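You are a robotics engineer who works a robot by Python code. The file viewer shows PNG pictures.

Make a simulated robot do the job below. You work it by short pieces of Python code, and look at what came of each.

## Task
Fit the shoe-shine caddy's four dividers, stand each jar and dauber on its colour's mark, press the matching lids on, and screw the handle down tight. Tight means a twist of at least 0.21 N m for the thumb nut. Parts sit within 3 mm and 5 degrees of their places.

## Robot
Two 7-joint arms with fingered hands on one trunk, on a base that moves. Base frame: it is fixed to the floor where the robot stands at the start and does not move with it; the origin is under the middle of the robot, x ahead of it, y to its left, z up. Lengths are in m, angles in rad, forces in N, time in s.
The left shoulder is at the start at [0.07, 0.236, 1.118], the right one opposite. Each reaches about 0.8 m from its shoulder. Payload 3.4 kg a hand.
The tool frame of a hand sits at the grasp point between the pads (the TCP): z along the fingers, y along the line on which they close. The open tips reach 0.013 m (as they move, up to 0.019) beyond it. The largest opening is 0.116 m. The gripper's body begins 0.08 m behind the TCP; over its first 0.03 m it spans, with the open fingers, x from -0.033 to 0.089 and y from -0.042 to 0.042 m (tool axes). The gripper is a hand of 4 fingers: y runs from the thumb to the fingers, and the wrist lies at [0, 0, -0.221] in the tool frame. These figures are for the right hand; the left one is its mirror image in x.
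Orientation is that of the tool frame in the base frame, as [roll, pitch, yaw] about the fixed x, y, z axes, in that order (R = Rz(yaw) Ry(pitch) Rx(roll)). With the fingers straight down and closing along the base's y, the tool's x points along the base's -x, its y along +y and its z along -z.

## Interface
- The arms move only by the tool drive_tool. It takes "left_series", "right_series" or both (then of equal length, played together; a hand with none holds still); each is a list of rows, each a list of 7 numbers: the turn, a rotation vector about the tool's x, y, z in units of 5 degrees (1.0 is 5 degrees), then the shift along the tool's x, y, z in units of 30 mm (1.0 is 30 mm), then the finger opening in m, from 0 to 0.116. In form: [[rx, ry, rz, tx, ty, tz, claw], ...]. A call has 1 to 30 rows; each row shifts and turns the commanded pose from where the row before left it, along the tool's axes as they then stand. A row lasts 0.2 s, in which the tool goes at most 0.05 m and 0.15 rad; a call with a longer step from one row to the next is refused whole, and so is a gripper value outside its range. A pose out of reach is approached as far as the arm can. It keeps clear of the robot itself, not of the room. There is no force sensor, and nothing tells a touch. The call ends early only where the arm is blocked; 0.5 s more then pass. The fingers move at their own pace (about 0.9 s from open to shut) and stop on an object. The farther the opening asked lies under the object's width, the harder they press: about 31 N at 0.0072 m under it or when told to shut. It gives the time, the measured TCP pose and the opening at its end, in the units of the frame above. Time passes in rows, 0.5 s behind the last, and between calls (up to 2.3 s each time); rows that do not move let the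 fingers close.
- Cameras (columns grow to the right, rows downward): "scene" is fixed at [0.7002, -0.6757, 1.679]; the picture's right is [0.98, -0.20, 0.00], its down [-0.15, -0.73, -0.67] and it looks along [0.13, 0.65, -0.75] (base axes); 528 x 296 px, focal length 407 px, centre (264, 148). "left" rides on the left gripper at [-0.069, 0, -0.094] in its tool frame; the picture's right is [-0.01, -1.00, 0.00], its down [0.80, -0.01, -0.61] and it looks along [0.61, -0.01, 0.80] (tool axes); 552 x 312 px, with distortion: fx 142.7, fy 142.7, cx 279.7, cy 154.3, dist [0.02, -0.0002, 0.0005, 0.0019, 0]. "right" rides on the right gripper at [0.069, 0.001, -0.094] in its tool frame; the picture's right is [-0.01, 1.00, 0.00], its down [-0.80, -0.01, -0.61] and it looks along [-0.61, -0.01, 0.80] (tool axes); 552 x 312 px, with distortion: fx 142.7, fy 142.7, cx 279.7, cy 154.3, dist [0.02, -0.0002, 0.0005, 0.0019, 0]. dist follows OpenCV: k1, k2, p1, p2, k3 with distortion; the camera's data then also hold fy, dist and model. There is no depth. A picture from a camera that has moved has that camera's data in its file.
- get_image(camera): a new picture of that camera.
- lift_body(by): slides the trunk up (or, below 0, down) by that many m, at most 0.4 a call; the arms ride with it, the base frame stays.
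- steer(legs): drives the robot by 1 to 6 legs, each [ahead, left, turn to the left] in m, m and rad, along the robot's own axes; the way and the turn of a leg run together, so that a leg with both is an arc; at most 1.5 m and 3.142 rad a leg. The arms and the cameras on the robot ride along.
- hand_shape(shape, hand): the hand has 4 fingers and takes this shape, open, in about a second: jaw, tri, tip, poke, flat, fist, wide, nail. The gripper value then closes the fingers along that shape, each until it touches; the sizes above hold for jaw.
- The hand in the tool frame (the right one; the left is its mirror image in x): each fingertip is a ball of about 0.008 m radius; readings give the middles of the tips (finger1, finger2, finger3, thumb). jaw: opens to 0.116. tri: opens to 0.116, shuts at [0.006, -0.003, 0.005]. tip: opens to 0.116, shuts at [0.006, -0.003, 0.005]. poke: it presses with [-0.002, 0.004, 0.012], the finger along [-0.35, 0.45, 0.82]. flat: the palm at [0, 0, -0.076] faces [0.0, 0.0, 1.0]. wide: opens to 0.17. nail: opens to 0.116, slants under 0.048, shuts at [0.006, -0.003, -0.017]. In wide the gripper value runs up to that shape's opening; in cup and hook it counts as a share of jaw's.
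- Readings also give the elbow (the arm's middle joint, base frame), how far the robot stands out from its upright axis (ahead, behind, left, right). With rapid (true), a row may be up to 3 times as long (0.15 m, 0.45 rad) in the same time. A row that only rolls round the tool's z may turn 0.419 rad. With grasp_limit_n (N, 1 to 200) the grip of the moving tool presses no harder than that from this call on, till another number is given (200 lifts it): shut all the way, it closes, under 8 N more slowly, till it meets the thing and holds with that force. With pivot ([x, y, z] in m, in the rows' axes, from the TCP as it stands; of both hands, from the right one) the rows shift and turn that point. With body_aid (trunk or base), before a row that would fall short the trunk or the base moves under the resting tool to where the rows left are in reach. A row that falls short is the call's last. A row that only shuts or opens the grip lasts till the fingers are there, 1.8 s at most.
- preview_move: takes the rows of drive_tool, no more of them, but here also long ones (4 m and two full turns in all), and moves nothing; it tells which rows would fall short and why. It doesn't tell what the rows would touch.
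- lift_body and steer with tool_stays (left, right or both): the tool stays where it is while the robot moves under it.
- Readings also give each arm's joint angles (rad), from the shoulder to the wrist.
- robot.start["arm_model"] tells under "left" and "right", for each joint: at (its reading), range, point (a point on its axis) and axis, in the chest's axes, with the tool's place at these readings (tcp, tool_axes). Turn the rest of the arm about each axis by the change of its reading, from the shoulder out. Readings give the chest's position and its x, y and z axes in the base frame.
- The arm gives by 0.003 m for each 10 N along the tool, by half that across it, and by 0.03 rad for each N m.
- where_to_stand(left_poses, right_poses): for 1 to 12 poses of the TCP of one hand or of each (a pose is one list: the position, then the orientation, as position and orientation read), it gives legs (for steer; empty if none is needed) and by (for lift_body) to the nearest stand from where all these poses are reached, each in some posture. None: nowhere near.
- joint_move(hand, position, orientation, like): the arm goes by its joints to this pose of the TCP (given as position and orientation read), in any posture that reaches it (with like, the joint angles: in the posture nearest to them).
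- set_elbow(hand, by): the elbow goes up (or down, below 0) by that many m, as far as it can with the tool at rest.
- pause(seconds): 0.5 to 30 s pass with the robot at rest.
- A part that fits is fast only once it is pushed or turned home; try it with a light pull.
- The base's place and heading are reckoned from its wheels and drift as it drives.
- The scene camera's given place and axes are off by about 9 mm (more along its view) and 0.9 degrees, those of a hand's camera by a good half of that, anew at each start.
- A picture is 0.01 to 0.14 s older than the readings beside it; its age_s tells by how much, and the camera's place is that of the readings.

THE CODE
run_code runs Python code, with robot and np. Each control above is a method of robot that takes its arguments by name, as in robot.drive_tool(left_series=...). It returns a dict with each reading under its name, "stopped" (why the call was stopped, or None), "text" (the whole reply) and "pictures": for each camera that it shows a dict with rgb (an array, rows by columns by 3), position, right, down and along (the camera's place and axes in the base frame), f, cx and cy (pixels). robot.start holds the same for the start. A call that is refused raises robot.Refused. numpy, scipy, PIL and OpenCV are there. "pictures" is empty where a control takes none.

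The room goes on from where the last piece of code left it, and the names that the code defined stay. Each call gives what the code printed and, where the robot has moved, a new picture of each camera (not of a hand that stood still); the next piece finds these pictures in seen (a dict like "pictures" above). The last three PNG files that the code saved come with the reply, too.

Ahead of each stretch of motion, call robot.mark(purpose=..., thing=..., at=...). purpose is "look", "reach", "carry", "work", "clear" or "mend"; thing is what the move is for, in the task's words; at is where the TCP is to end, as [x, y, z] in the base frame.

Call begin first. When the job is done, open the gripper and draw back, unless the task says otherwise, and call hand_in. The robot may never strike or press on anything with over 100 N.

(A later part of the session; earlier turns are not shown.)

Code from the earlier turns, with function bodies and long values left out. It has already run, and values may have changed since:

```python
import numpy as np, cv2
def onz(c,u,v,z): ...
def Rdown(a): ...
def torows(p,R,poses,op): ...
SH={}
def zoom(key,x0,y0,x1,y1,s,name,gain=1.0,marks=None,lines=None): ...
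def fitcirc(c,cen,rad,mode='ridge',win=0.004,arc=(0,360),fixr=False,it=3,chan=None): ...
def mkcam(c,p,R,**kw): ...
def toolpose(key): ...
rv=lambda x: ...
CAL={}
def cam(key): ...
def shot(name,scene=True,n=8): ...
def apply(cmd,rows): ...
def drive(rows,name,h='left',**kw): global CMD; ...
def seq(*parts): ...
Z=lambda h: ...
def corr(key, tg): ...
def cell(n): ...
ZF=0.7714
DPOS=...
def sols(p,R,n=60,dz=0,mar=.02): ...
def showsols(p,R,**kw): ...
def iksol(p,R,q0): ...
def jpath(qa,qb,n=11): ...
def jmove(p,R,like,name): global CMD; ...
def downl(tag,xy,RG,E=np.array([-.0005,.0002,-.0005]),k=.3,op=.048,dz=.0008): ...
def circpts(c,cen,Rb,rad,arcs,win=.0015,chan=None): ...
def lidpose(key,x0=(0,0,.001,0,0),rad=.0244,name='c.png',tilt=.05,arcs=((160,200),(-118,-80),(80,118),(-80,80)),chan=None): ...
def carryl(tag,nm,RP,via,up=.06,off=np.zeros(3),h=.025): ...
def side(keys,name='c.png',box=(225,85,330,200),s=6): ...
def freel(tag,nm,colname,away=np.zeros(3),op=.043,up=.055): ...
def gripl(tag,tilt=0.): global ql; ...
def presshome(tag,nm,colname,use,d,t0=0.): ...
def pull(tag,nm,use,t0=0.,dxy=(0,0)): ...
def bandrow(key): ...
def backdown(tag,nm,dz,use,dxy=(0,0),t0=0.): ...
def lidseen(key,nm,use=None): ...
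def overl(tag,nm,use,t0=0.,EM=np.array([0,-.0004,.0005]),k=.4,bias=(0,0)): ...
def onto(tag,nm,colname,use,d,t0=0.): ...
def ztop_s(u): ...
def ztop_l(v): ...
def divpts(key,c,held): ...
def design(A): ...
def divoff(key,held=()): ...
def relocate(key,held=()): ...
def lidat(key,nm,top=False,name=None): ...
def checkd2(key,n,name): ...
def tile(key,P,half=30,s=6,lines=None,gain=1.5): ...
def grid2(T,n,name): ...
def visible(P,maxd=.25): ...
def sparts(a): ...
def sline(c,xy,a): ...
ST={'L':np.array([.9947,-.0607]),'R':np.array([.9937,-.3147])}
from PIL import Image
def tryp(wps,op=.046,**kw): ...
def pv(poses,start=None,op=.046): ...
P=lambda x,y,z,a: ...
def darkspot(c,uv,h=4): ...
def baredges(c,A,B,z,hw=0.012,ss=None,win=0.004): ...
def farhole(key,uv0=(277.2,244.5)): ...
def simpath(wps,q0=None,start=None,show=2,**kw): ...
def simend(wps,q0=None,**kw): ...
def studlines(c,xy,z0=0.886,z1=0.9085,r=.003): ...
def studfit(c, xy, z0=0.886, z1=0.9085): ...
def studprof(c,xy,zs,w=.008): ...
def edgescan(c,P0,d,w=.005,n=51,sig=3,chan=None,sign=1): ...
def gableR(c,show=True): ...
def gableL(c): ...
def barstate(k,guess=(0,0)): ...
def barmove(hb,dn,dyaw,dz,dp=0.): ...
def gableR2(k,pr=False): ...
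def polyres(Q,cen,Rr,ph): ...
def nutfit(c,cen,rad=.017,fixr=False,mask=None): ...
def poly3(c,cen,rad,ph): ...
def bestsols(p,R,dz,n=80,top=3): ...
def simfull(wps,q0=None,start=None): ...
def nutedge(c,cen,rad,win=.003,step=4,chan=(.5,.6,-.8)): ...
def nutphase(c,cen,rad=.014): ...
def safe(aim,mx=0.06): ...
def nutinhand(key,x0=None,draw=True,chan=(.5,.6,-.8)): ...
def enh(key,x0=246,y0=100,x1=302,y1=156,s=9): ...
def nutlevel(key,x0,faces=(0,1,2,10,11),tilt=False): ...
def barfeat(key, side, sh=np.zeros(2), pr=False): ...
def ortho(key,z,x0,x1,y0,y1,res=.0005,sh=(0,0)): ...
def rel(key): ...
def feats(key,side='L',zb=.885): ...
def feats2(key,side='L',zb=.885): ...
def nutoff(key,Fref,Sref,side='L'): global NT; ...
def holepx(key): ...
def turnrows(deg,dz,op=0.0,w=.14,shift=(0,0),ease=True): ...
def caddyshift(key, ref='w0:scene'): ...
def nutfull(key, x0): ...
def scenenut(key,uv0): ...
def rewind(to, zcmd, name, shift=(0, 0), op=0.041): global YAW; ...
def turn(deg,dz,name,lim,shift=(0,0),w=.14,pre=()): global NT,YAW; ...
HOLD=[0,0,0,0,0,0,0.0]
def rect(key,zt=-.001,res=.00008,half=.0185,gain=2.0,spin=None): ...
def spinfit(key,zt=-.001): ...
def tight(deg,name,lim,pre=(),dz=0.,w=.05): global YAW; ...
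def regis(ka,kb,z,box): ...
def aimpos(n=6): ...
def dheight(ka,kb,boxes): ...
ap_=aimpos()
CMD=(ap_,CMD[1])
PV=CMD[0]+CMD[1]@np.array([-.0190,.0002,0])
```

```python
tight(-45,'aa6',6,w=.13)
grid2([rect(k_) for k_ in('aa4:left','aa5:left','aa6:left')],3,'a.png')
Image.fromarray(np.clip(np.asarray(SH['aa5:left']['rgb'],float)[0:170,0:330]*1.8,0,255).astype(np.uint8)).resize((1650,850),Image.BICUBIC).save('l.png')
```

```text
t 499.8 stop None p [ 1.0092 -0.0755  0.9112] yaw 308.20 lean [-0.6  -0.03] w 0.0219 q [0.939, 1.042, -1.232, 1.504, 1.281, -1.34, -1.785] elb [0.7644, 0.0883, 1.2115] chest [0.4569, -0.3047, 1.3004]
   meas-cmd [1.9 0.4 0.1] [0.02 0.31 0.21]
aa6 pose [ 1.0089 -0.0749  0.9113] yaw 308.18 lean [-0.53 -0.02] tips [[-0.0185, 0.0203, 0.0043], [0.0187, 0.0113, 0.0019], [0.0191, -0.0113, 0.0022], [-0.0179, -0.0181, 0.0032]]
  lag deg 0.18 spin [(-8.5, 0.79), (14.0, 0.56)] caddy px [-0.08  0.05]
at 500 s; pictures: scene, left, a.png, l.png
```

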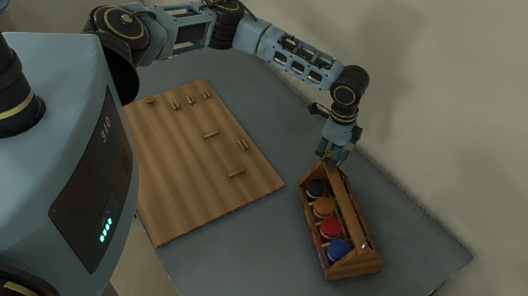

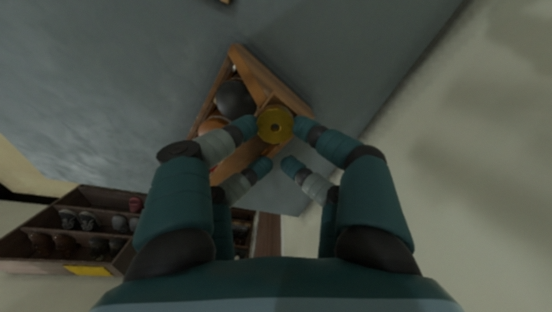

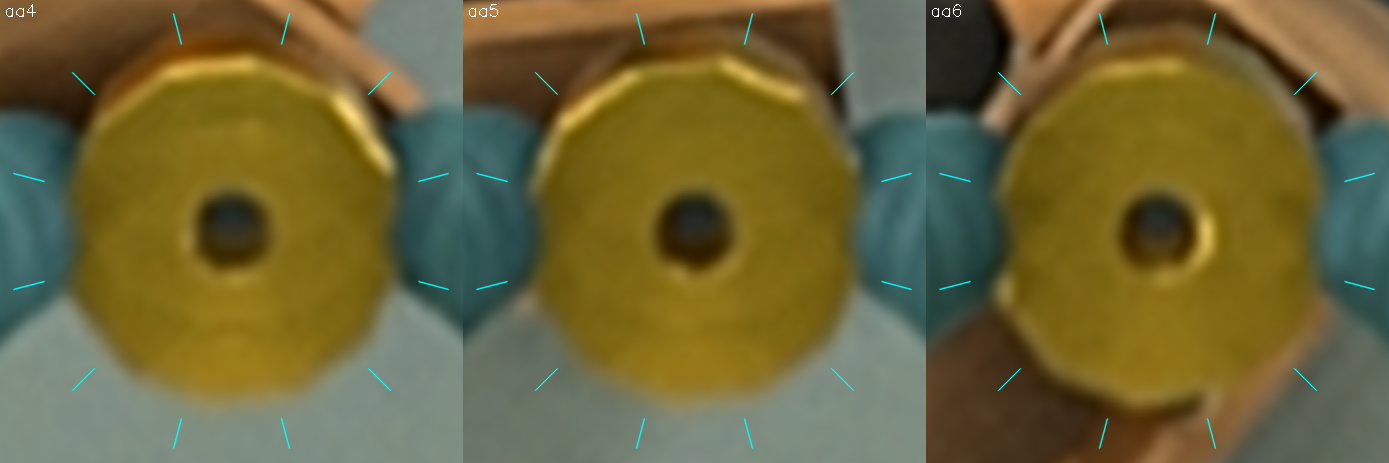

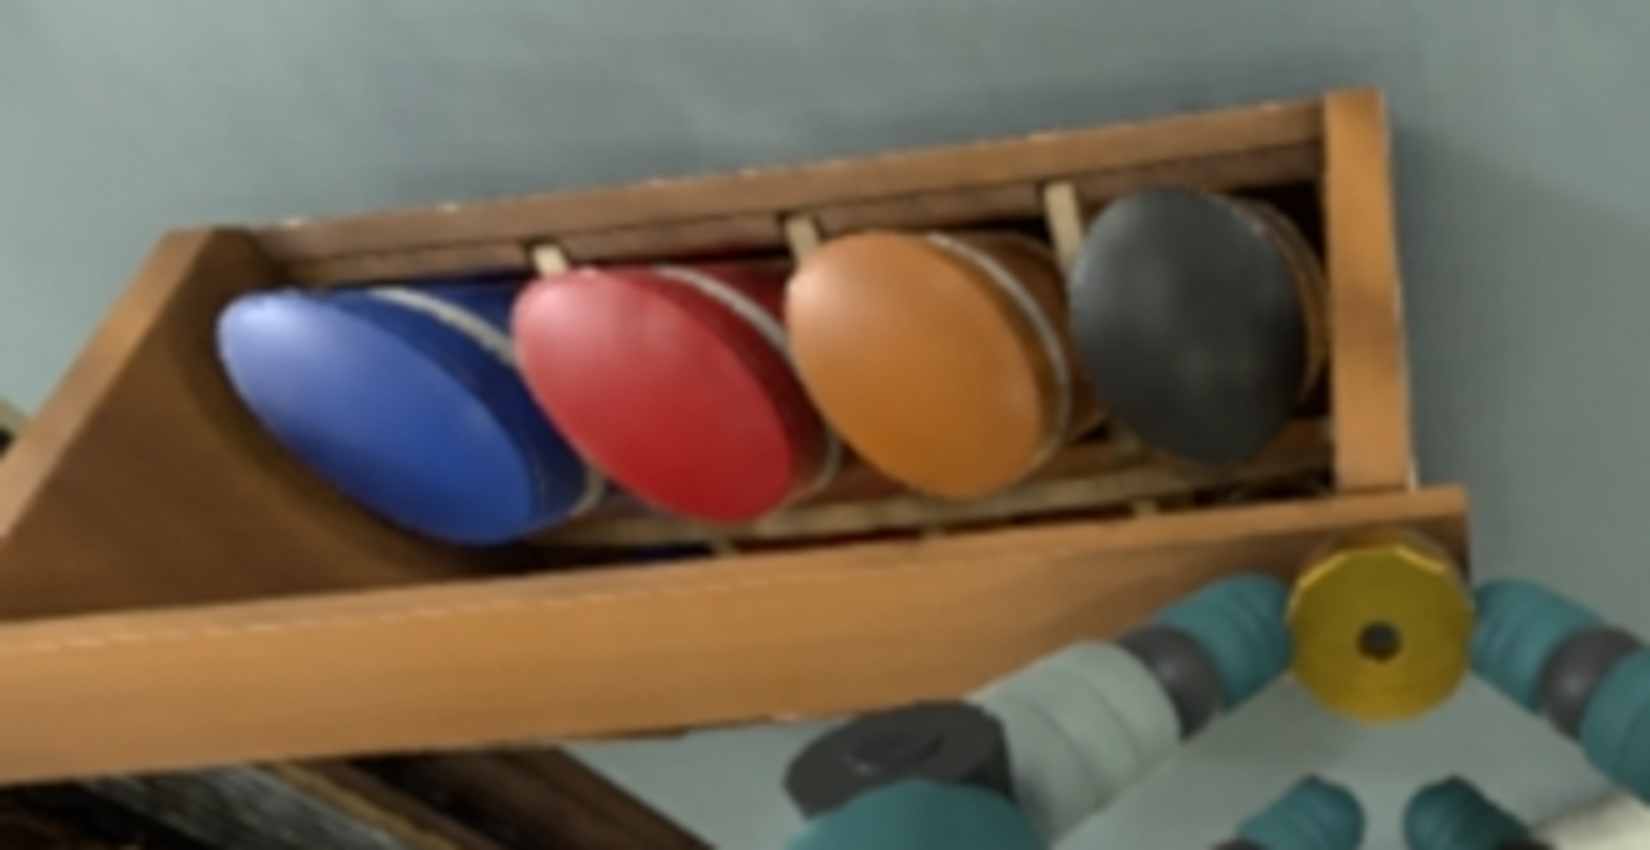

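```python
tight(-52,'aa7',6,w=.13)
grid2([rect(k_) for k_ in('aa5:left','aa6:left','aa7:left')],3,'a.png')
dheight('z6:left','aa6:left',[(.81,(.925,.95,-.075,-.045)),(.8305,(.935,.965,-.115,-.075)),(.85,(.95,.97,-.072,-.048))])
dheight('x4:left','aa4:left',[(.81,(.925,.95,-.075,-.045)),(.85,(.95,.97,-.072,-.048))])
for k_ in('x3:scene','x4:scene','y4:scene','z4:scene','aa3:scene','aa4:scene','x6:scene','y9:scene','z7:scene','aa7:scene'): print(k_,scenenut(k_,(327.9,152.3)))
```

```text
t 502.2 stop None p [ 0.991  -0.08    0.9113] yaw 256.29 lean [-0.44  0.05] w 0.021 q [0.941, 1.082, -1.264, 1.592, 1.279, -1.326, -2.635] elb [0.7555, 0.1011, 1.2189] chest [0.4566, -0.3047, 1.3004]
   meas-cmd [-0.  -0.5  0.2] [-0.15  0.21  0.3 ]
aa7 pose [ 0.9916 -0.0791  0.9117] yaw 256.26 lean [-0.41  0.08] tips [[-0.0192, 0.0192, 0.004], [0.0187, 0.0113, 0.0019], [0.0191, -0.0113, 0.0022], [-0.0181, -0.0193, 0.0051]]
  lag deg 0.26 spin [(-6.5, 0.81), (-4.5, 0.57)] caddy px [-0.12  0.05]
  reg [ 1.36 -1.02] 0.543
  reg [0.9  1.13] 0.976
  reg [0.24 0.9 ] 0.997
z6:left aa6:left nut dz mm -2.18 across -0.84
  reg [-0.09  0.43] 0.949
  reg [-0.22  0.01] 0.989
x4:left aa4:left nut dz mm -1.82 across 0.08
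x3:scene (array([327.83, 152.01]), 148.28)
x4:scene (array([327.83, 152.02]), 148.37)
y4:scene (array([328.01, 152.1 ]), 148.31)
z4:scene (array([328.16, 152.4 ]), 148.65)
aa3:scene (array([328.  , 152.61]), 148.94)
aa4:scene (array([327.91, 152.96]), 149.0)
x6:scene (array([327.93, 152.11]), 148.3)
y9:scene (array([328.15, 152.04]), 148.49)
z7:scene (array([328.16, 152.37]), 148.78)
aa7:scene (array([327.95, 152.7 ]), 148.94)
at 502 s; pictures: scene, left, a.png
```

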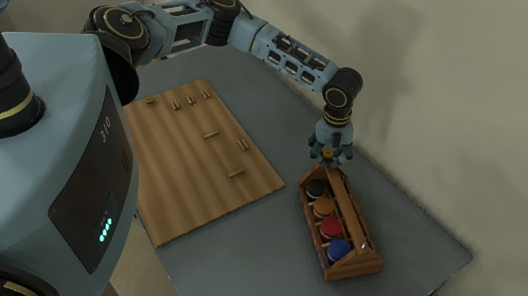

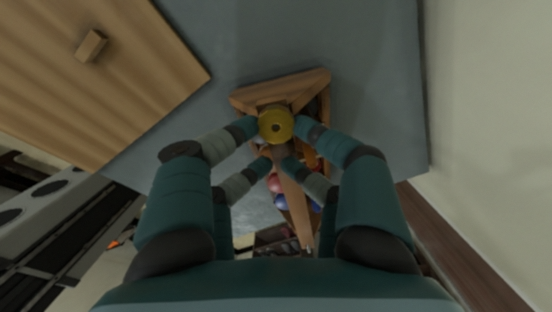

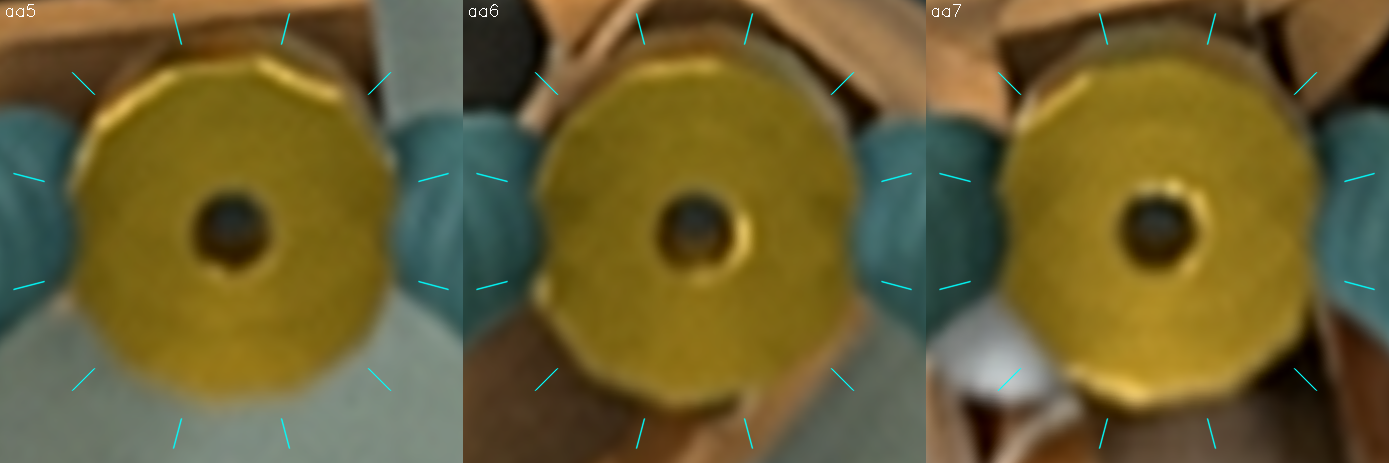

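```python
def restroke(to,z,name,lim=6):
    global CMD,PV
    x=rewind(to,z,name)
    ap_=aimpos(); print('aim diff',np.round((ap_-CMD[0])*1000,1)); CMD=(ap_,CMD[1])
    ok=abs(x[0]+.019)<.002 and abs(x[1])<.002 and -.003<x[2]<.003
    if not ok: print('NOT CENTRED'); return False
    PV=CMD[0]+CMD[1]@np.array([(x[0]-.019)/2,x[1],0])
    robot.mark(purpose='work',thing='thumb nut',at=[float(a) for a in CMD[0]])
    drive([[0,0,0,0,0,0,.03]]+[HOLD]*4,name+'g',grasp_limit_n=lim); shot(name+'g',scene=False); print(spinfit(name+'g:left')); return True
if restroke(562,.9112,'ab1'):
    tight(-75,'ab2',6,pre=[HOLD],w=.13)
    grid2([rect(k_) for k_ in('ab1:left','ab1g:left','ab2:left')],3,'a.png')
```

```text
t 507.9 stop None p [ 0.9788 -0.0687  0.9109] yaw 202.26 lean [0.15 0.1 ] w 0.0409 q [0.698, 1.101, -0.984, 1.662, 1.185, -1.386, 2.688] elb [0.7374, 0.1065, 1.2013] chest [0.4567, -0.3045, 1.3008]
   meas-cmd [ 0.9 -0.3 -0.3] [-0.2  -0.12  0.26]
ab1 pose [ 0.979  -0.0685  0.9118] yaw 202.25 lean [0.15 0.12] tips [[-0.0194, 0.0278, 0.0035], [0.0189, 0.0275, 0.0039], [0.0184, -0.028, 0.0054], [-0.0194, -0.0278, 0.0041]]
Traceback (most recent call last):
  File "code236", line 7, in rewind
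    drive(rows,name,rapid=True); YAW=to; shot(name); x=nutlevel(name+':left',[-.0187,.0007,-.001]); p,R=toolpose(name+':left')
                                                       ~~~~~~~~^^^^^^^^^^^^^^^^^^^^^^^^^^^^^^^^^^^
  File "code220", line 17, in nutlevel
    s=least_squares(res,x,loss='cauchy',f_scale=.00015,x_scale=[.001]*3+[.05]); x=s.x
  File "code220", line 16, in res
    L=loc(D); H=np.linalg.norm(loc(Dh)[:,:2],axis=1); return np.r_[L[:,0]*np.cos(a)+L[:,1]*np.sin(a)-ap,H-H.mean()]
  File "code220", line 15, in <lambda>
    loc=lambda D:((o+D*((x[2]-o[2])/D[:,2])[:,None])-x[:3])@rv([0,0,x[3]])
                                    ~^^^^^
IndexError: too many indices for array: array is 1-dimensional, but 2 were indexed
at 508 s; pictures: scene, left
```

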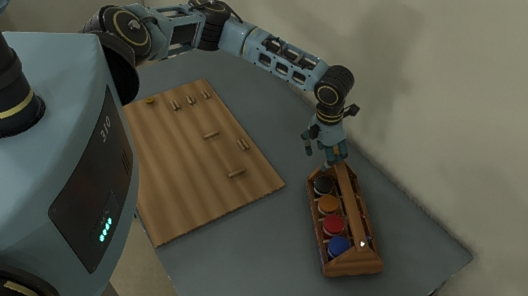

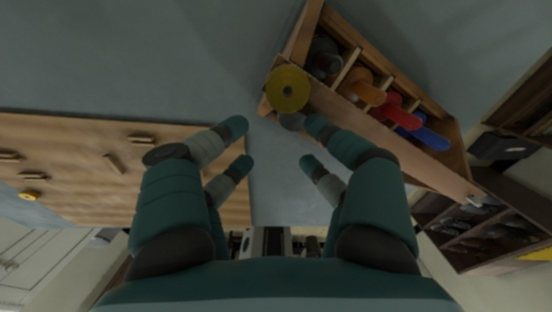

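```python
Image.fromarray(np.clip(np.asarray(SH['ab1:left']['rgb'],float)[0:230,220:520]*1.8,0,255).astype(np.uint8)).resize((1500,1150),Image.BICUBIC).save('l.png')
grid2([zoom(k_,285,135,400,290,6,'b.png',1.4) for k_ in('w13:scene','ab1:scene')],2,'b.png')
c=cam('ab1:left'); p,R=toolpose('ab1:left'); h=fitcirc(c,onz(c,287,91,.9118),.003,mode='edge',win=.002,chan=[1,1,0]); print(h,R.T@(h[0]-p))
ap_=aimpos(); print('aim diff',np.round((ap_-CMD[0])*1000,1))
```

```text
(array([ 1.0226, -0.0582,  0.9118]), np.float64(0.002642039754858519), 0.0001752824019373865, 65) [-0.0443 -0.0069  0.0001]
aim diff [ 0.  -0.3  0.2]
at 508 s; pictures: scene, l.png, b.png
```

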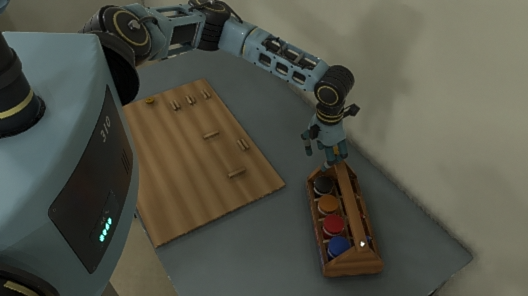

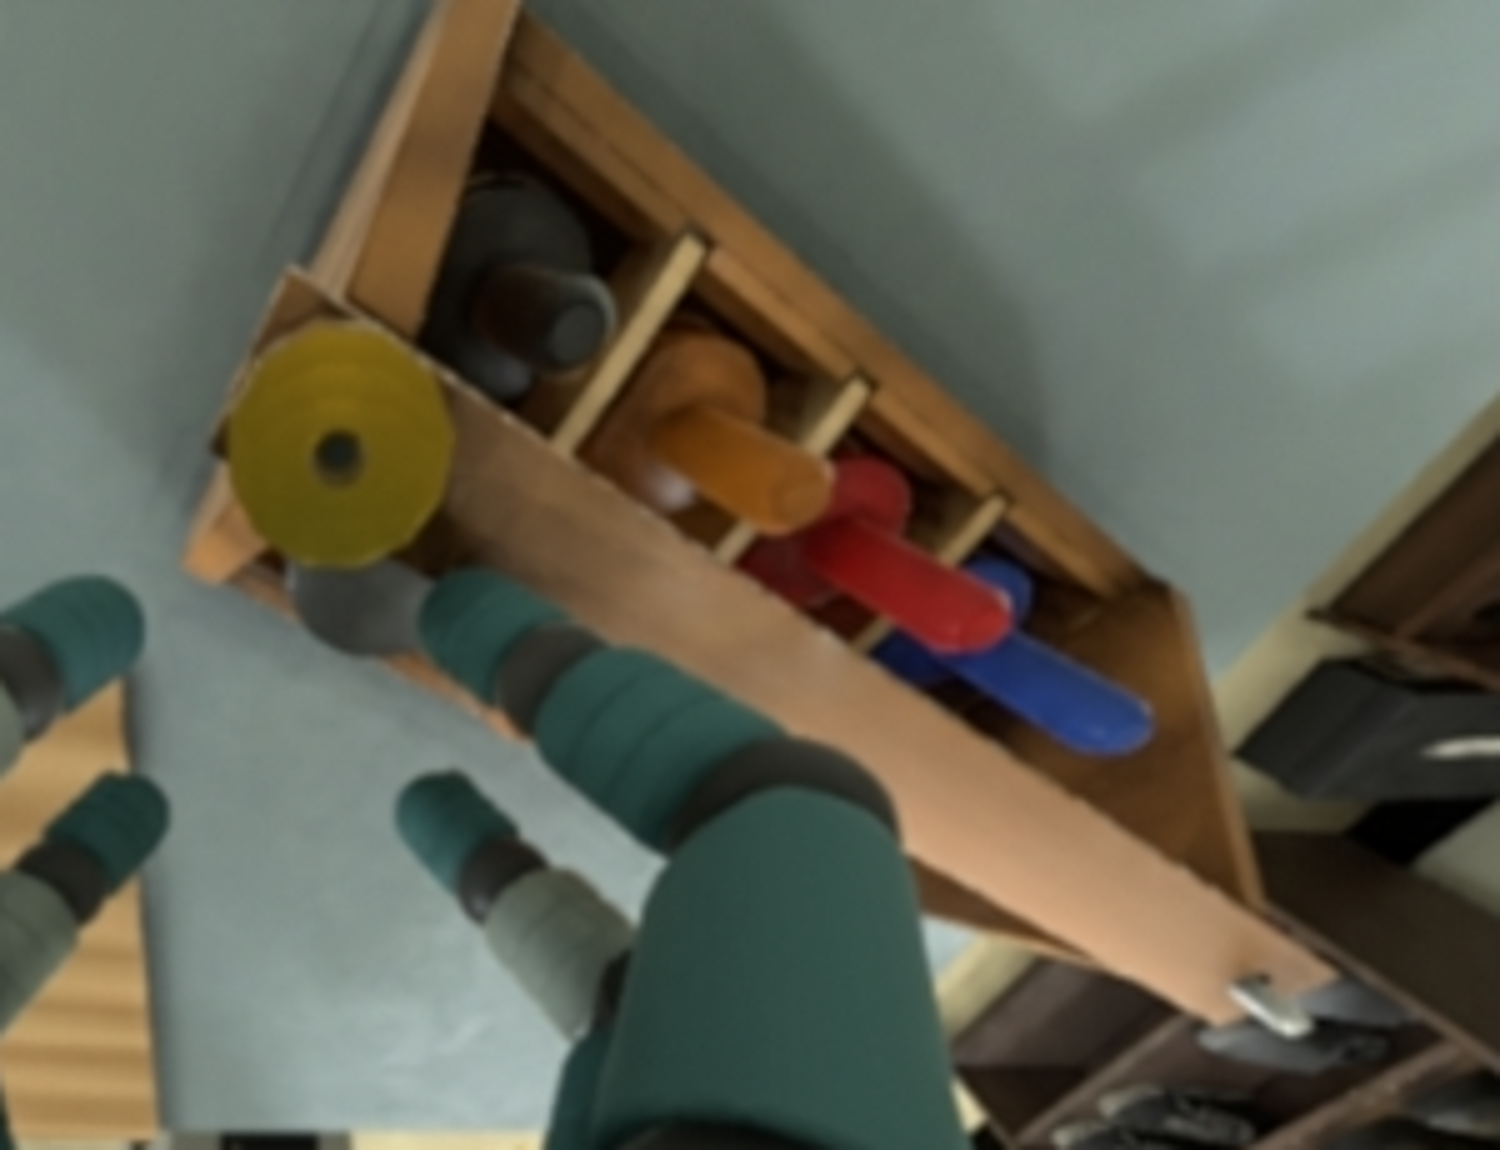

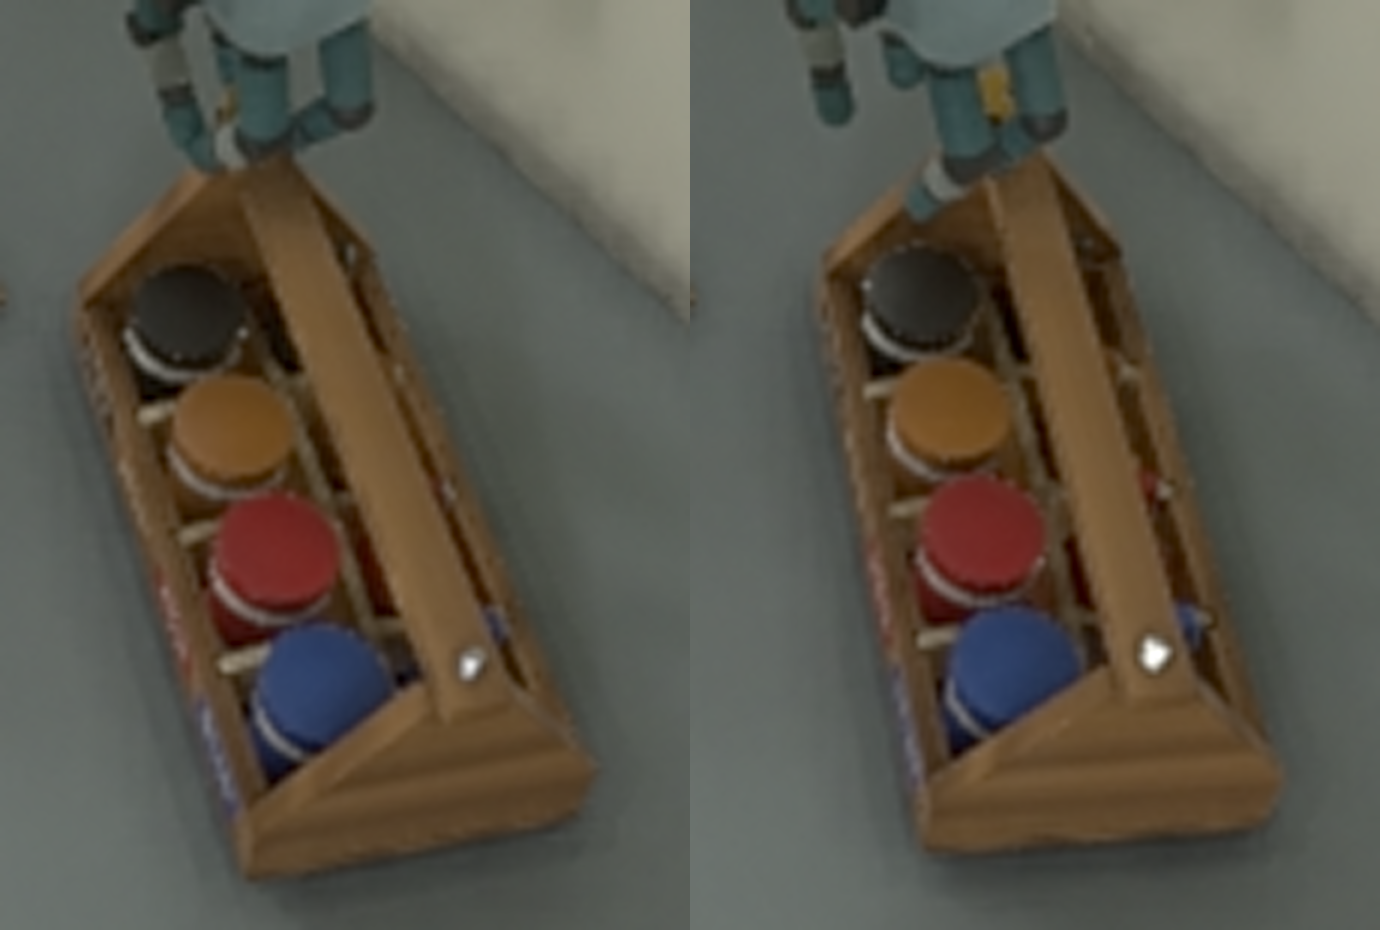

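```python
cs=cam('ab1:scene')
def bright(key,uv0):
    a=np.asarray(SH[key]['rgb'],float)[...,2]; u,v=int(uv0[0]),int(uv0[1]); sub=a[v-3:v+4,u-3:u+4]; w=np.clip(sub-np.median(sub)-10,0,None); yy,xx=np.mgrid[v-3:v+4,u-3:u+4]+.5; return (w*xx).sum()/w.sum(),(w*yy).sum()/w.sum()
r0=onz(cs,*bright('w13:scene',(363.6,245.3)),.903); r1=onz(cs,*bright('ab1:scene',(362.5,243.7)),.903); print(r0,r1,r1-r0)
SLn=np.array([1.0226,-0.0582])-[.0005,0]; SRn=ST['R']+(r1-r0)[:2]; print(SLn,SRn,np.linalg.norm(SLn-SRn))
th=np.arctan2(*(SLn-SRn)[::-1])-np.arctan2(*(ST['L']-ST['R'])[::-1]); print(np.degrees(th))
def setframe(key,SLn,th):
    # put the picture's camera into the caddy's old frame
    p,R=toolpose(key); Q=rv([0,0,-th]); p2=Q@(p-np.r_[SLn,0])+np.r_[ST['L'],0]; R2=Q@R
    CAL['tp'][key]=(p2,R2); CAL['cams'][key]=mkcam(SH[key],p2+R2@CAL['tm'],R2@CAL['Rm'])
def ecc2(ka,kb,z,box,mask=None,res=.0004):
    A_=ortho(ka,z,*box,res).mean(2); B_=ortho(kb,z,*box,res).mean(2); W=np.eye(2,3,dtype=np.float32)
    cc,W=cv2.findTransformECC(A_,B_,W,cv2.MOTION_EUCLIDEAN,(3,200,1e-7),mask,3)
    f_=lambda xy:(lambda q:np.array([box[0]+q[0]*res,box[3]-q[1]*res]))(W@np.array([(xy[0]-box[0])/res,(box[3]-xy[1])/res,1]))
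    return f_,cc
box=(1.015,1.068,-.27,-.048); xs=np.arange(box[0],box[1],.0004); ys=np.arange(box[3],box[2],-.0004); X_,Y_=np.meshgrid(xs,ys)
mask=(((X_>1.046)&(X_<1.059))|((X_>1.036)&(X_<1.059)&(np.min([np.abs(Y_-y) for y in(-.128,-.1877,-.2474)],0)<.006))).astype(np.uint8)
CAL['tp'].pop('w8:left',None); CAL['cams'].pop('w8:left',None); setframe('w8:left',np.array([.9952,-.0605]),0.)
for it in range(4):
    setframe('ab1:left',SLn,th); f_,cc=ecc2('w8:left','ab1:left',.8015,box,mask); a_,b_=f_(ST['L']),f_(ST['R'])
    Q=rv([0,0,th])[:2,:2]; a2=SLn+Q@(a_-ST['L']); b2=SLn+Q@(b_-ST['L']); SLn=a2; th=np.arctan2(*(a2-b2)[::-1])-np.arctan2(*(ST['L']-ST['R'])[::-1]); print(np.round(SLn,4),round(np.degrees(th),2),round(cc,3))
setframe('ab1:left',SLn,th)
im=[np.clip(ortho(k_,z_,.975,1.07,-.31,-.04,.0003)*2,0,255).astype(np.uint8) for z_ in(.8015,.858) for k_ in('w8:left','ab1:left')]
Image.fromarray(np.hstack(im)).save('a.png')
for n in('blk','br','red','blu'):
    print(n,[(np.round((lambda q:(q[0][:2]-cell('d'+n)[:2])*1000)(fitcirc(cam(k_),np.r_[DPOS[n],ZF+.0865],.005,'edge',win=.002,it=3)),1)) for k_ in('w8:left','ab1:left')])
```

```text
[ 0.9931 -0.3147  0.903 ] [ 0.9925 -0.3103  0.903 ] [-0.0006  0.0044  0.    ]
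[ 1.0221 -0.0582] [ 0.9931 -0.3103] 0.25378173465790427
-6.332852344419308
[ 1.0196 -0.0587] -5.66 0.838
[ 1.0201 -0.0586] -5.81 0.903
[ 1.02   -0.0586] -5.78 0.894
[ 1.02   -0.0586] -5.78 0.893
blk [array([0.4, 0. ]), array([0.7, 0.6])]
br [array([0.2, 2.8]), array([-1.3,  1.7])]
red [array([-0.1,  1.9]), array([-0.2,  2.8])]
blu [array([-2. ,  4.8]), array([-2. ,  2.1])]
at 508 s; pictures: a.png
```

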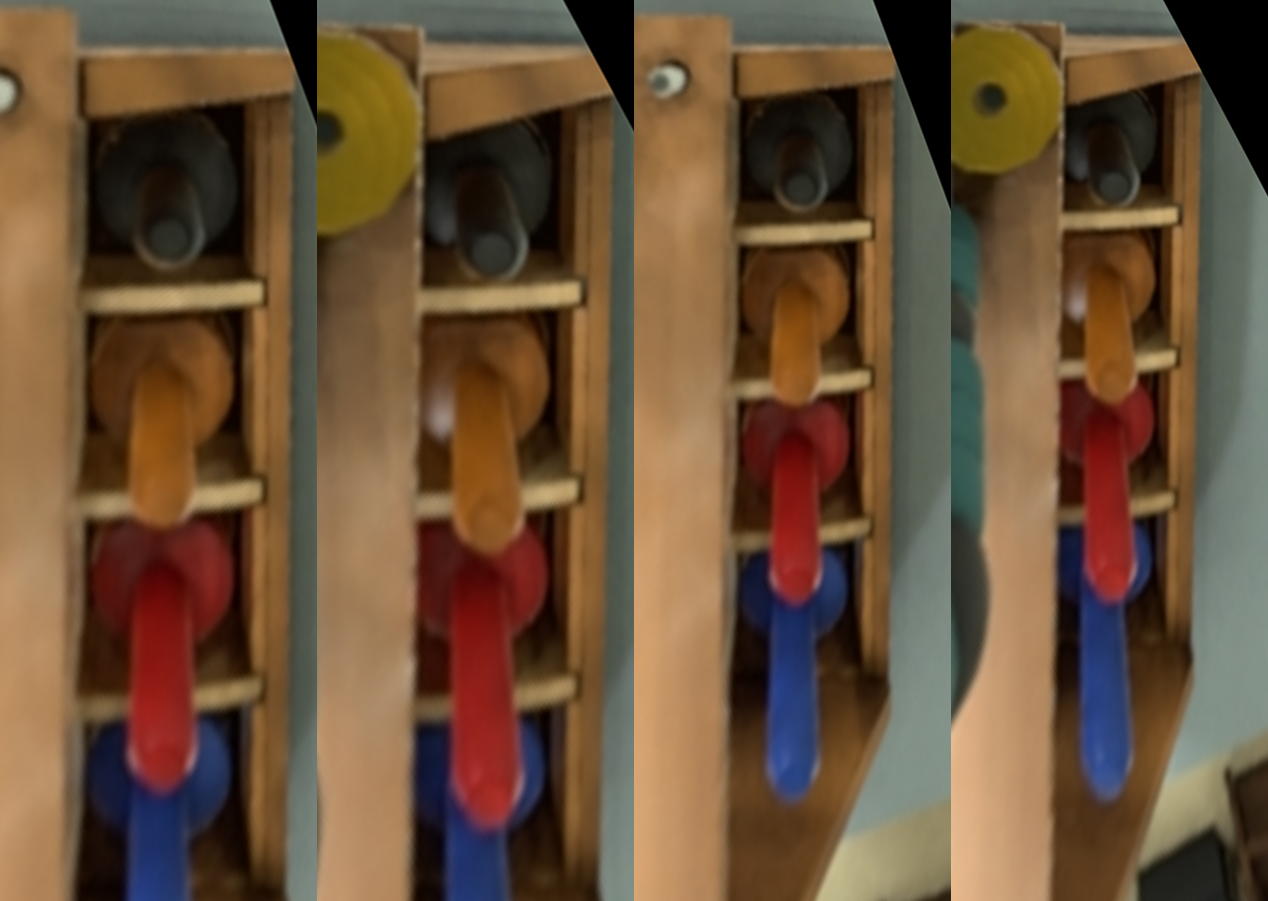

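```python
CMD=(ap_,CMD[1])
robot.mark(purpose='mend',thing='handle',at=[float(a) for a in CMD[0]+[-.005,0,.009]])
p0=CMD[0]; rows=torows(*CMD,[(p0+np.array(d_),CMD[1]) for d_ in([-.001,0,0],[-.0022,0,.0003],[-.0035,0,.001],[-.0048,0,.003],[-.005,0,.006],[-.005,0,.009])],.041)
drive(rows,'ac1'); shot('ac1')
c=cam('ac1:left'); p,R=toolpose('ac1:left'); f=nutfit(c,[1.021,-.0584,.9118],.0142); print(f)
print(caddyshift('ac1:scene','ab1:scene'),bright('ab1:scene',(362.5,243.7)),bright('ac1:scene',(362.5,243.7)))
grid2([zoom(k_,285,135,400,290,6,'b.png',1.4) for k_ in('ab1:scene','ac1:scene')],2,'b.png')
SL2,th2=SLn.copy(),th
for it in range(4):
    setframe('ac1:left',SL2,th2); f_,cc=ecc2('w8:left','ac1:left',.8015,box,mask); a_,b_=f_(ST['L']),f_(ST['R'])
    Q=rv([0,0,th2])[:2,:2]; a2=SL2+Q@(a_-ST['L']); b2=SL2+Q@(b_-ST['L']); SL2=a2; th2=np.arctan2(*(a2-b2)[::-1])-np.arctan2(*(ST['L']-ST['R'])[::-1]); print(np.round(SL2,4),round(np.degrees(th2),2),round(cc,3))
setframe('ac1:left',SL2,th2)
im=[np.clip(ortho(k_,z_,.975,1.07,-.31,-.04,.0003)*2,0,255).astype(np.uint8) for z_ in(.8015,.858) for k_ in('w8:left','ac1:left')]
Image.fromarray(np.hstack(im)).save('a.png')
```

```text
t 509.5 stop None p [ 0.9723 -0.0673  0.9203] yaw 202.15 lean [0.1 0.2] w 0.0409 q [0.693, 1.131, -0.976, 1.707, 1.197, -1.396, 2.704] elb [0.7314, 0.1118, 1.2058] chest [0.4566, -0.3044, 1.3008]
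   meas-cmd [-0.6  1.4 -0.1] [-0.09 -0.08  0.15]
ac1 pose [ 0.9727 -0.0671  0.9201] yaw 202.14 lean [0.09 0.19] tips [[-0.0194, 0.0278, 0.0035], [0.0189, 0.0275, 0.0039], [0.0184, -0.028, 0.0054], [-0.0185, -0.0283, 0.0044]]
(array([ 1.0219, -0.0581,  0.9118]), np.float64(0.014138659812074112), np.float64(3.1016796122979855), np.float64(8.779915371168699e-05), 82)
[-0.01 -0.01] (np.float64(362.38196432503855), np.float64(244.0559348161198)) (np.float64(362.3748781280468), np.float64(244.0438197378399))
[ 1.0154 -0.0593] -4.28 0.68
[ 1.0195 -0.0582] -5.66 0.897
[ 1.0153 -0.0593] -4.25 0.686
[ 1.0196 -0.0582] -5.69 0.899
at 510 s; pictures: scene, left, b.png, a.png
```

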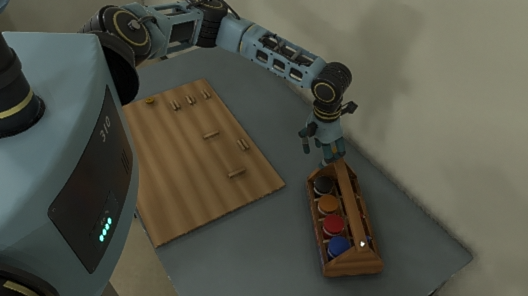

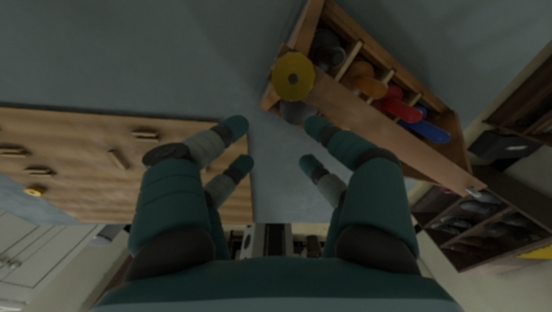

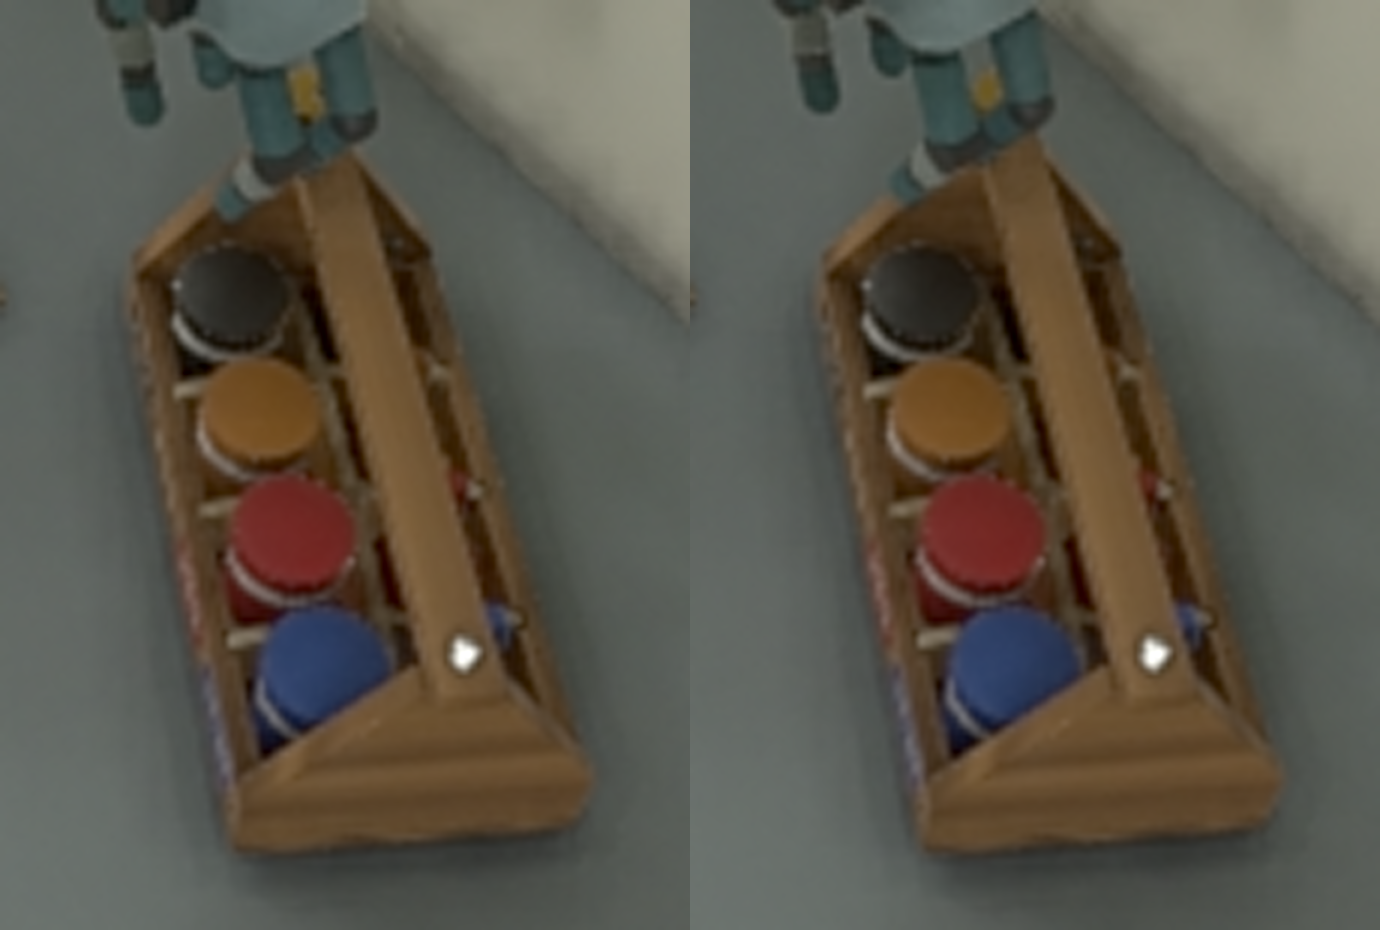

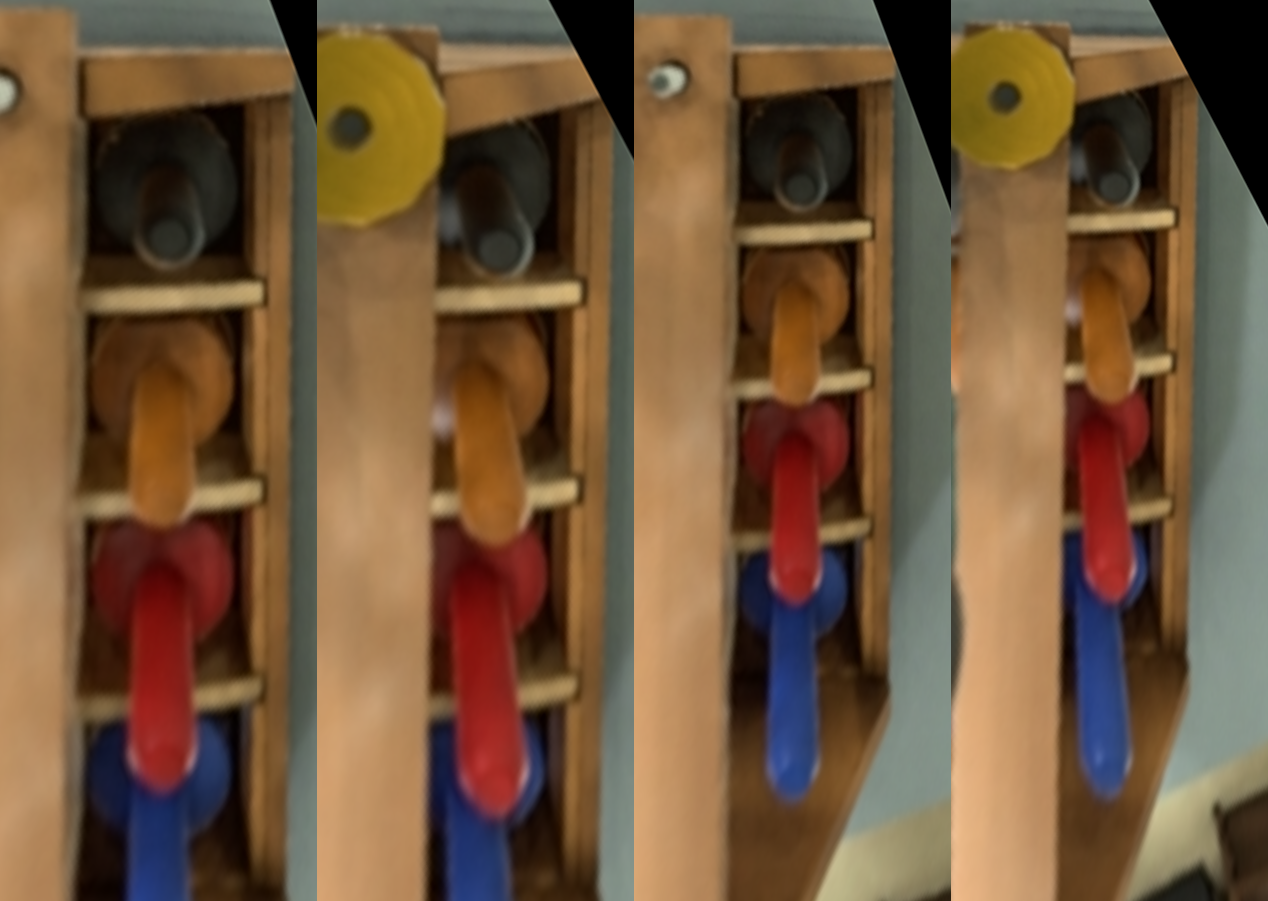

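```python
for k_ in('ac1:left','ab1:left','w8:left'): CAL['tp'].pop(k_,None); CAL['cams'].pop(k_,None)
NL=np.array([1.0219,-0.0581]); R5=Rdown(558); YAW=558.
tg=(np.r_[NL-(R5@np.array([-.019,.0005,0]))[:2],.9137],R5); aim=safe(corr('ac1:left',tg)); print(aim[0]-CMD[0])
robot.mark(purpose='reach',thing='thumb nut',at=[float(a) for a in tg[0]])
mid=aim[0]+.018*R5[:,0]; mid[2]=CMD[0][2]
rows=seq(([(mid,aim[1]),(aim[0]+Z(.005),aim[1]),aim],.043,dict(v=.008,blend=.005))); c_=apply(CMD,rows); print(len(rows))
more=torows(*c_,[(np.r_[NL,.9137]-Rdown(a)@np.array([-.019,0,0]),Rdown(a)) for a in(480,400,320,255)],.043)
r=robot.preview_move(left_series=rows+more); print(r['text'].split('\n')[0])
if 'every row' in r['text']:
    drive(rows,'ac2'); shot('ac2'); x=nutlevel('ac2:left',[-.019,.0005,.002]); print(holepx('ac2:left'),spinfit('ac2:left'),caddyshift('ac2:scene','ac1:scene'))
    zoom('ac2:left',217,70,337,160,10,'l.png',1.5)
```

```text
[ 0.0313  0.0026 -0.0064]
7
every row is in reach
t 511.3 stop None p [ 1.0058 -0.0665  0.9131] yaw 198.08 lean [-0.21 -0.28] w 0.0436 q [0.75, 1.031, -0.976, 1.527, 1.194, -1.415, 2.534] elb [0.7495, 0.0936, 1.1929] chest [0.4569, -0.3045, 1.3008]
   meas-cmd [ 1.6 -0.4 -0.9] [-0.4   0.15  0.22]
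ac2 pose [ 1.0063 -0.066   0.9134] yaw 198.10 lean [-0.21 -0.28] tips [[-0.0196, 0.0297, 0.0043], [0.0184, 0.0294, 0.0046], [0.0194, -0.0307, 0.0049], [-0.019, -0.0294, 0.0042]]
ac2:left nut [-18.2   1.9   2.6] spin 0.4 res 0.07 30
[-18.57   1.92   1.8 ] [(4.0, 0.38), (-11.0, 0.81)] [0.01 0.  ]
at 511 s; pictures: scene, left, l.png
```

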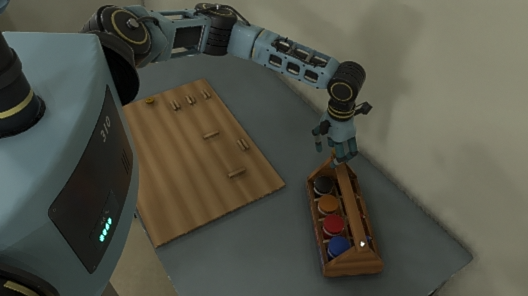

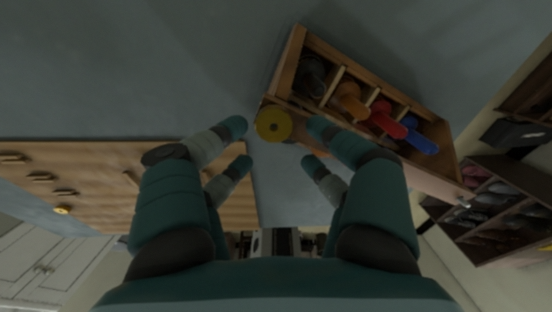

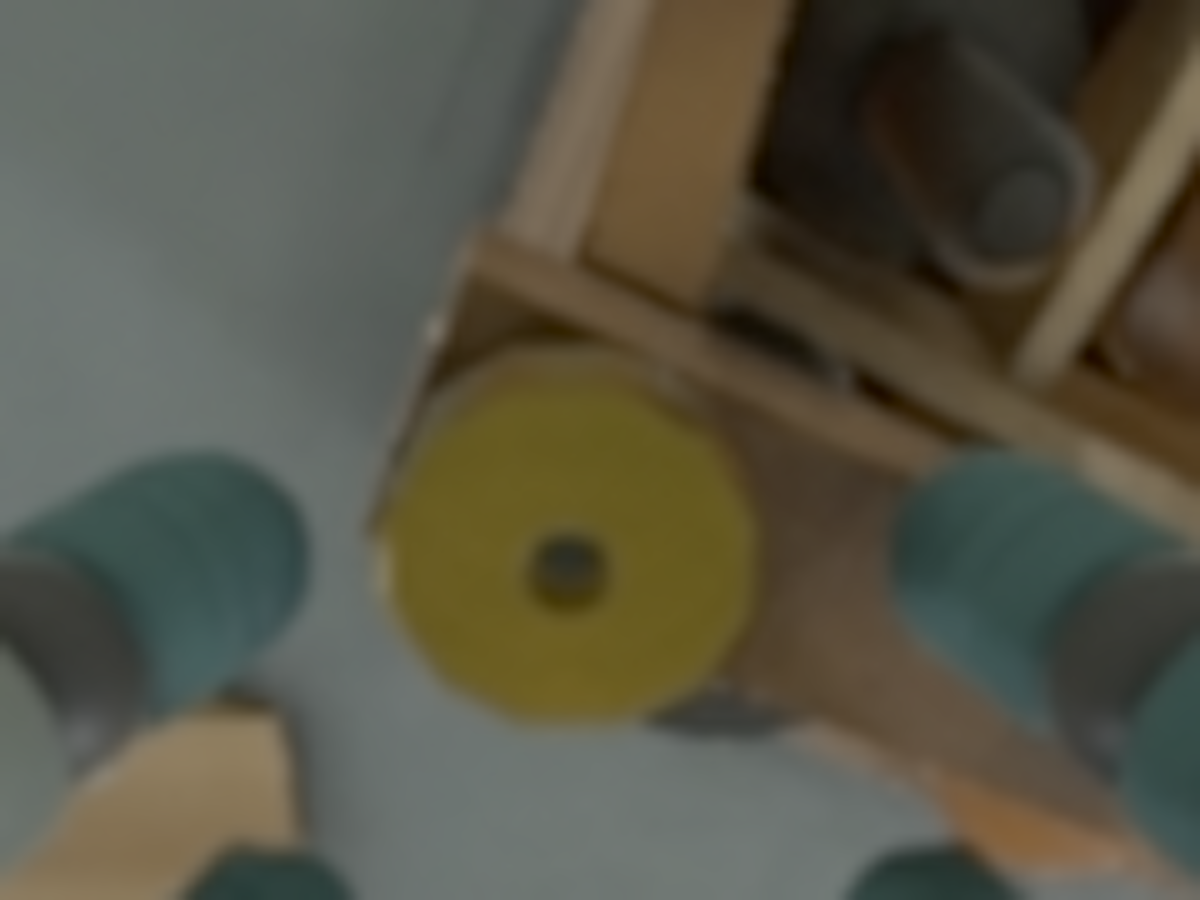

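```python
robot.mark(purpose='work',thing='thumb nut',at=[1.005,-0.065,0.913])
rows=torows(*CMD,[(CMD[0]+CMD[1]@np.array([0,.0012,0.0003]),CMD[1])],.03)+[HOLD]*4
drive(rows,'ac3',grasp_limit_n=6); shot('ac3',scene=False); x=nutlevel('ac3:left',[-.019,.0005,.002]); print(holepx('ac3:left'),spinfit('ac3:left'))
p,R=toolpose('ac3:left'); e_=p-CMD[0]; PV=CMD[0]+CMD[1]@np.array([-.0188,.0006,0])+np.r_[e_[:2]-[0,-.0003],0]*.6; print(PV,p+R@x[:3])
def caddyshift(key,ref='ac1:scene'):
    g_=lambda k_:np.asarray(SH[k_]['rgb'],np.float32)[236:286,318:392].mean(2)
    a,b=g_(ref),g_(key); W=np.eye(2,3,dtype=np.float32)
    try: _,W=cv2.findTransformECC(a,b,W,cv2.MOTION_TRANSLATION,(3,80,1e-6),None,3)
    except Exception as e: return np.array([99,99.])
    return np.round(W[:,2],2)
sh_=PV[:2]-(CMD[0]+CMD[1]@np.array([-.0188,.0006,0]))[:2]; PV[:2]-=sh_
rows=[HOLD]+turnrows(-45,0.,shift=sh_,w=.13); drive(rows,'ac4'); YAW-=45; shot('ac4'); print(spinfit('ac4:left'),caddyshift('ac4:scene'),holepx('ac4:left'))
grid2([rect(k_) for k_ in('ac2:left','ac3:left','ac4:left')],3,'a.png')
```

```text
t 513.6 stop None p [ 1.0046 -0.0652  0.9127] yaw 198.08 lean [-0.21 -0.28] w 0.0173 q [0.747, 1.035, -0.974, 1.529, 1.192, -1.412, 2.532] elb [0.75, 0.0959, 1.1926] chest [0.4568, -0.3046, 1.3008]
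   meas-cmd [ 0.7 -0.2 -1. ] [-0.4   0.15  0.22]
ac3 pose [ 1.0046 -0.0644  0.9129] yaw 198.06 lean [-0.23 -0.24] tips [[-0.0189, 0.0223, 0.0047], [0.0194, 0.0143, 0.0053], [0.0182, -0.005, 0.0045], [-0.0194, -0.0193, 0.0052]]
ac3:left nut [-18.7   0.6   1.3] spin -0.5 res 0.06 27
[-18.39   0.54   1.8 ] [(-0.5, 0.95), (4.0, 0.34)]
[ 1.022  -0.0581  0.9137] [ 1.0222 -0.0581  0.9115]
t 516.0 stop None p [ 1.0058 -0.051   0.9126] yaw 152.98 lean [ 0.09 -0.21] w 0.0134 q [0.796, 1.084, -1.051, 1.525, 1.241, -1.368, 1.726] elb [0.7455, 0.1045, 1.2037] chest [0.456, -0.3046, 1.2991]
   meas-cmd [ 0.8 -0.9 -1.1] [-0.33 -0.05  0.12]
ac4 pose [ 1.0065 -0.0506  0.9136] yaw 152.96 lean [ 0.03 -0.15] tips [[-0.0196, 0.0189, 0.0044], [0.0193, 0.008, 0.0051], [0.0186, -0.0043, 0.0051], [-0.0191, -0.0189, 0.0055]]
[(-3.5, 0.28), (-10.0, 0.19)] [-0.01 -0.  ] [-18.43  -0.33   1.8 ]
at 516 s; pictures: scene, left, a.png
```

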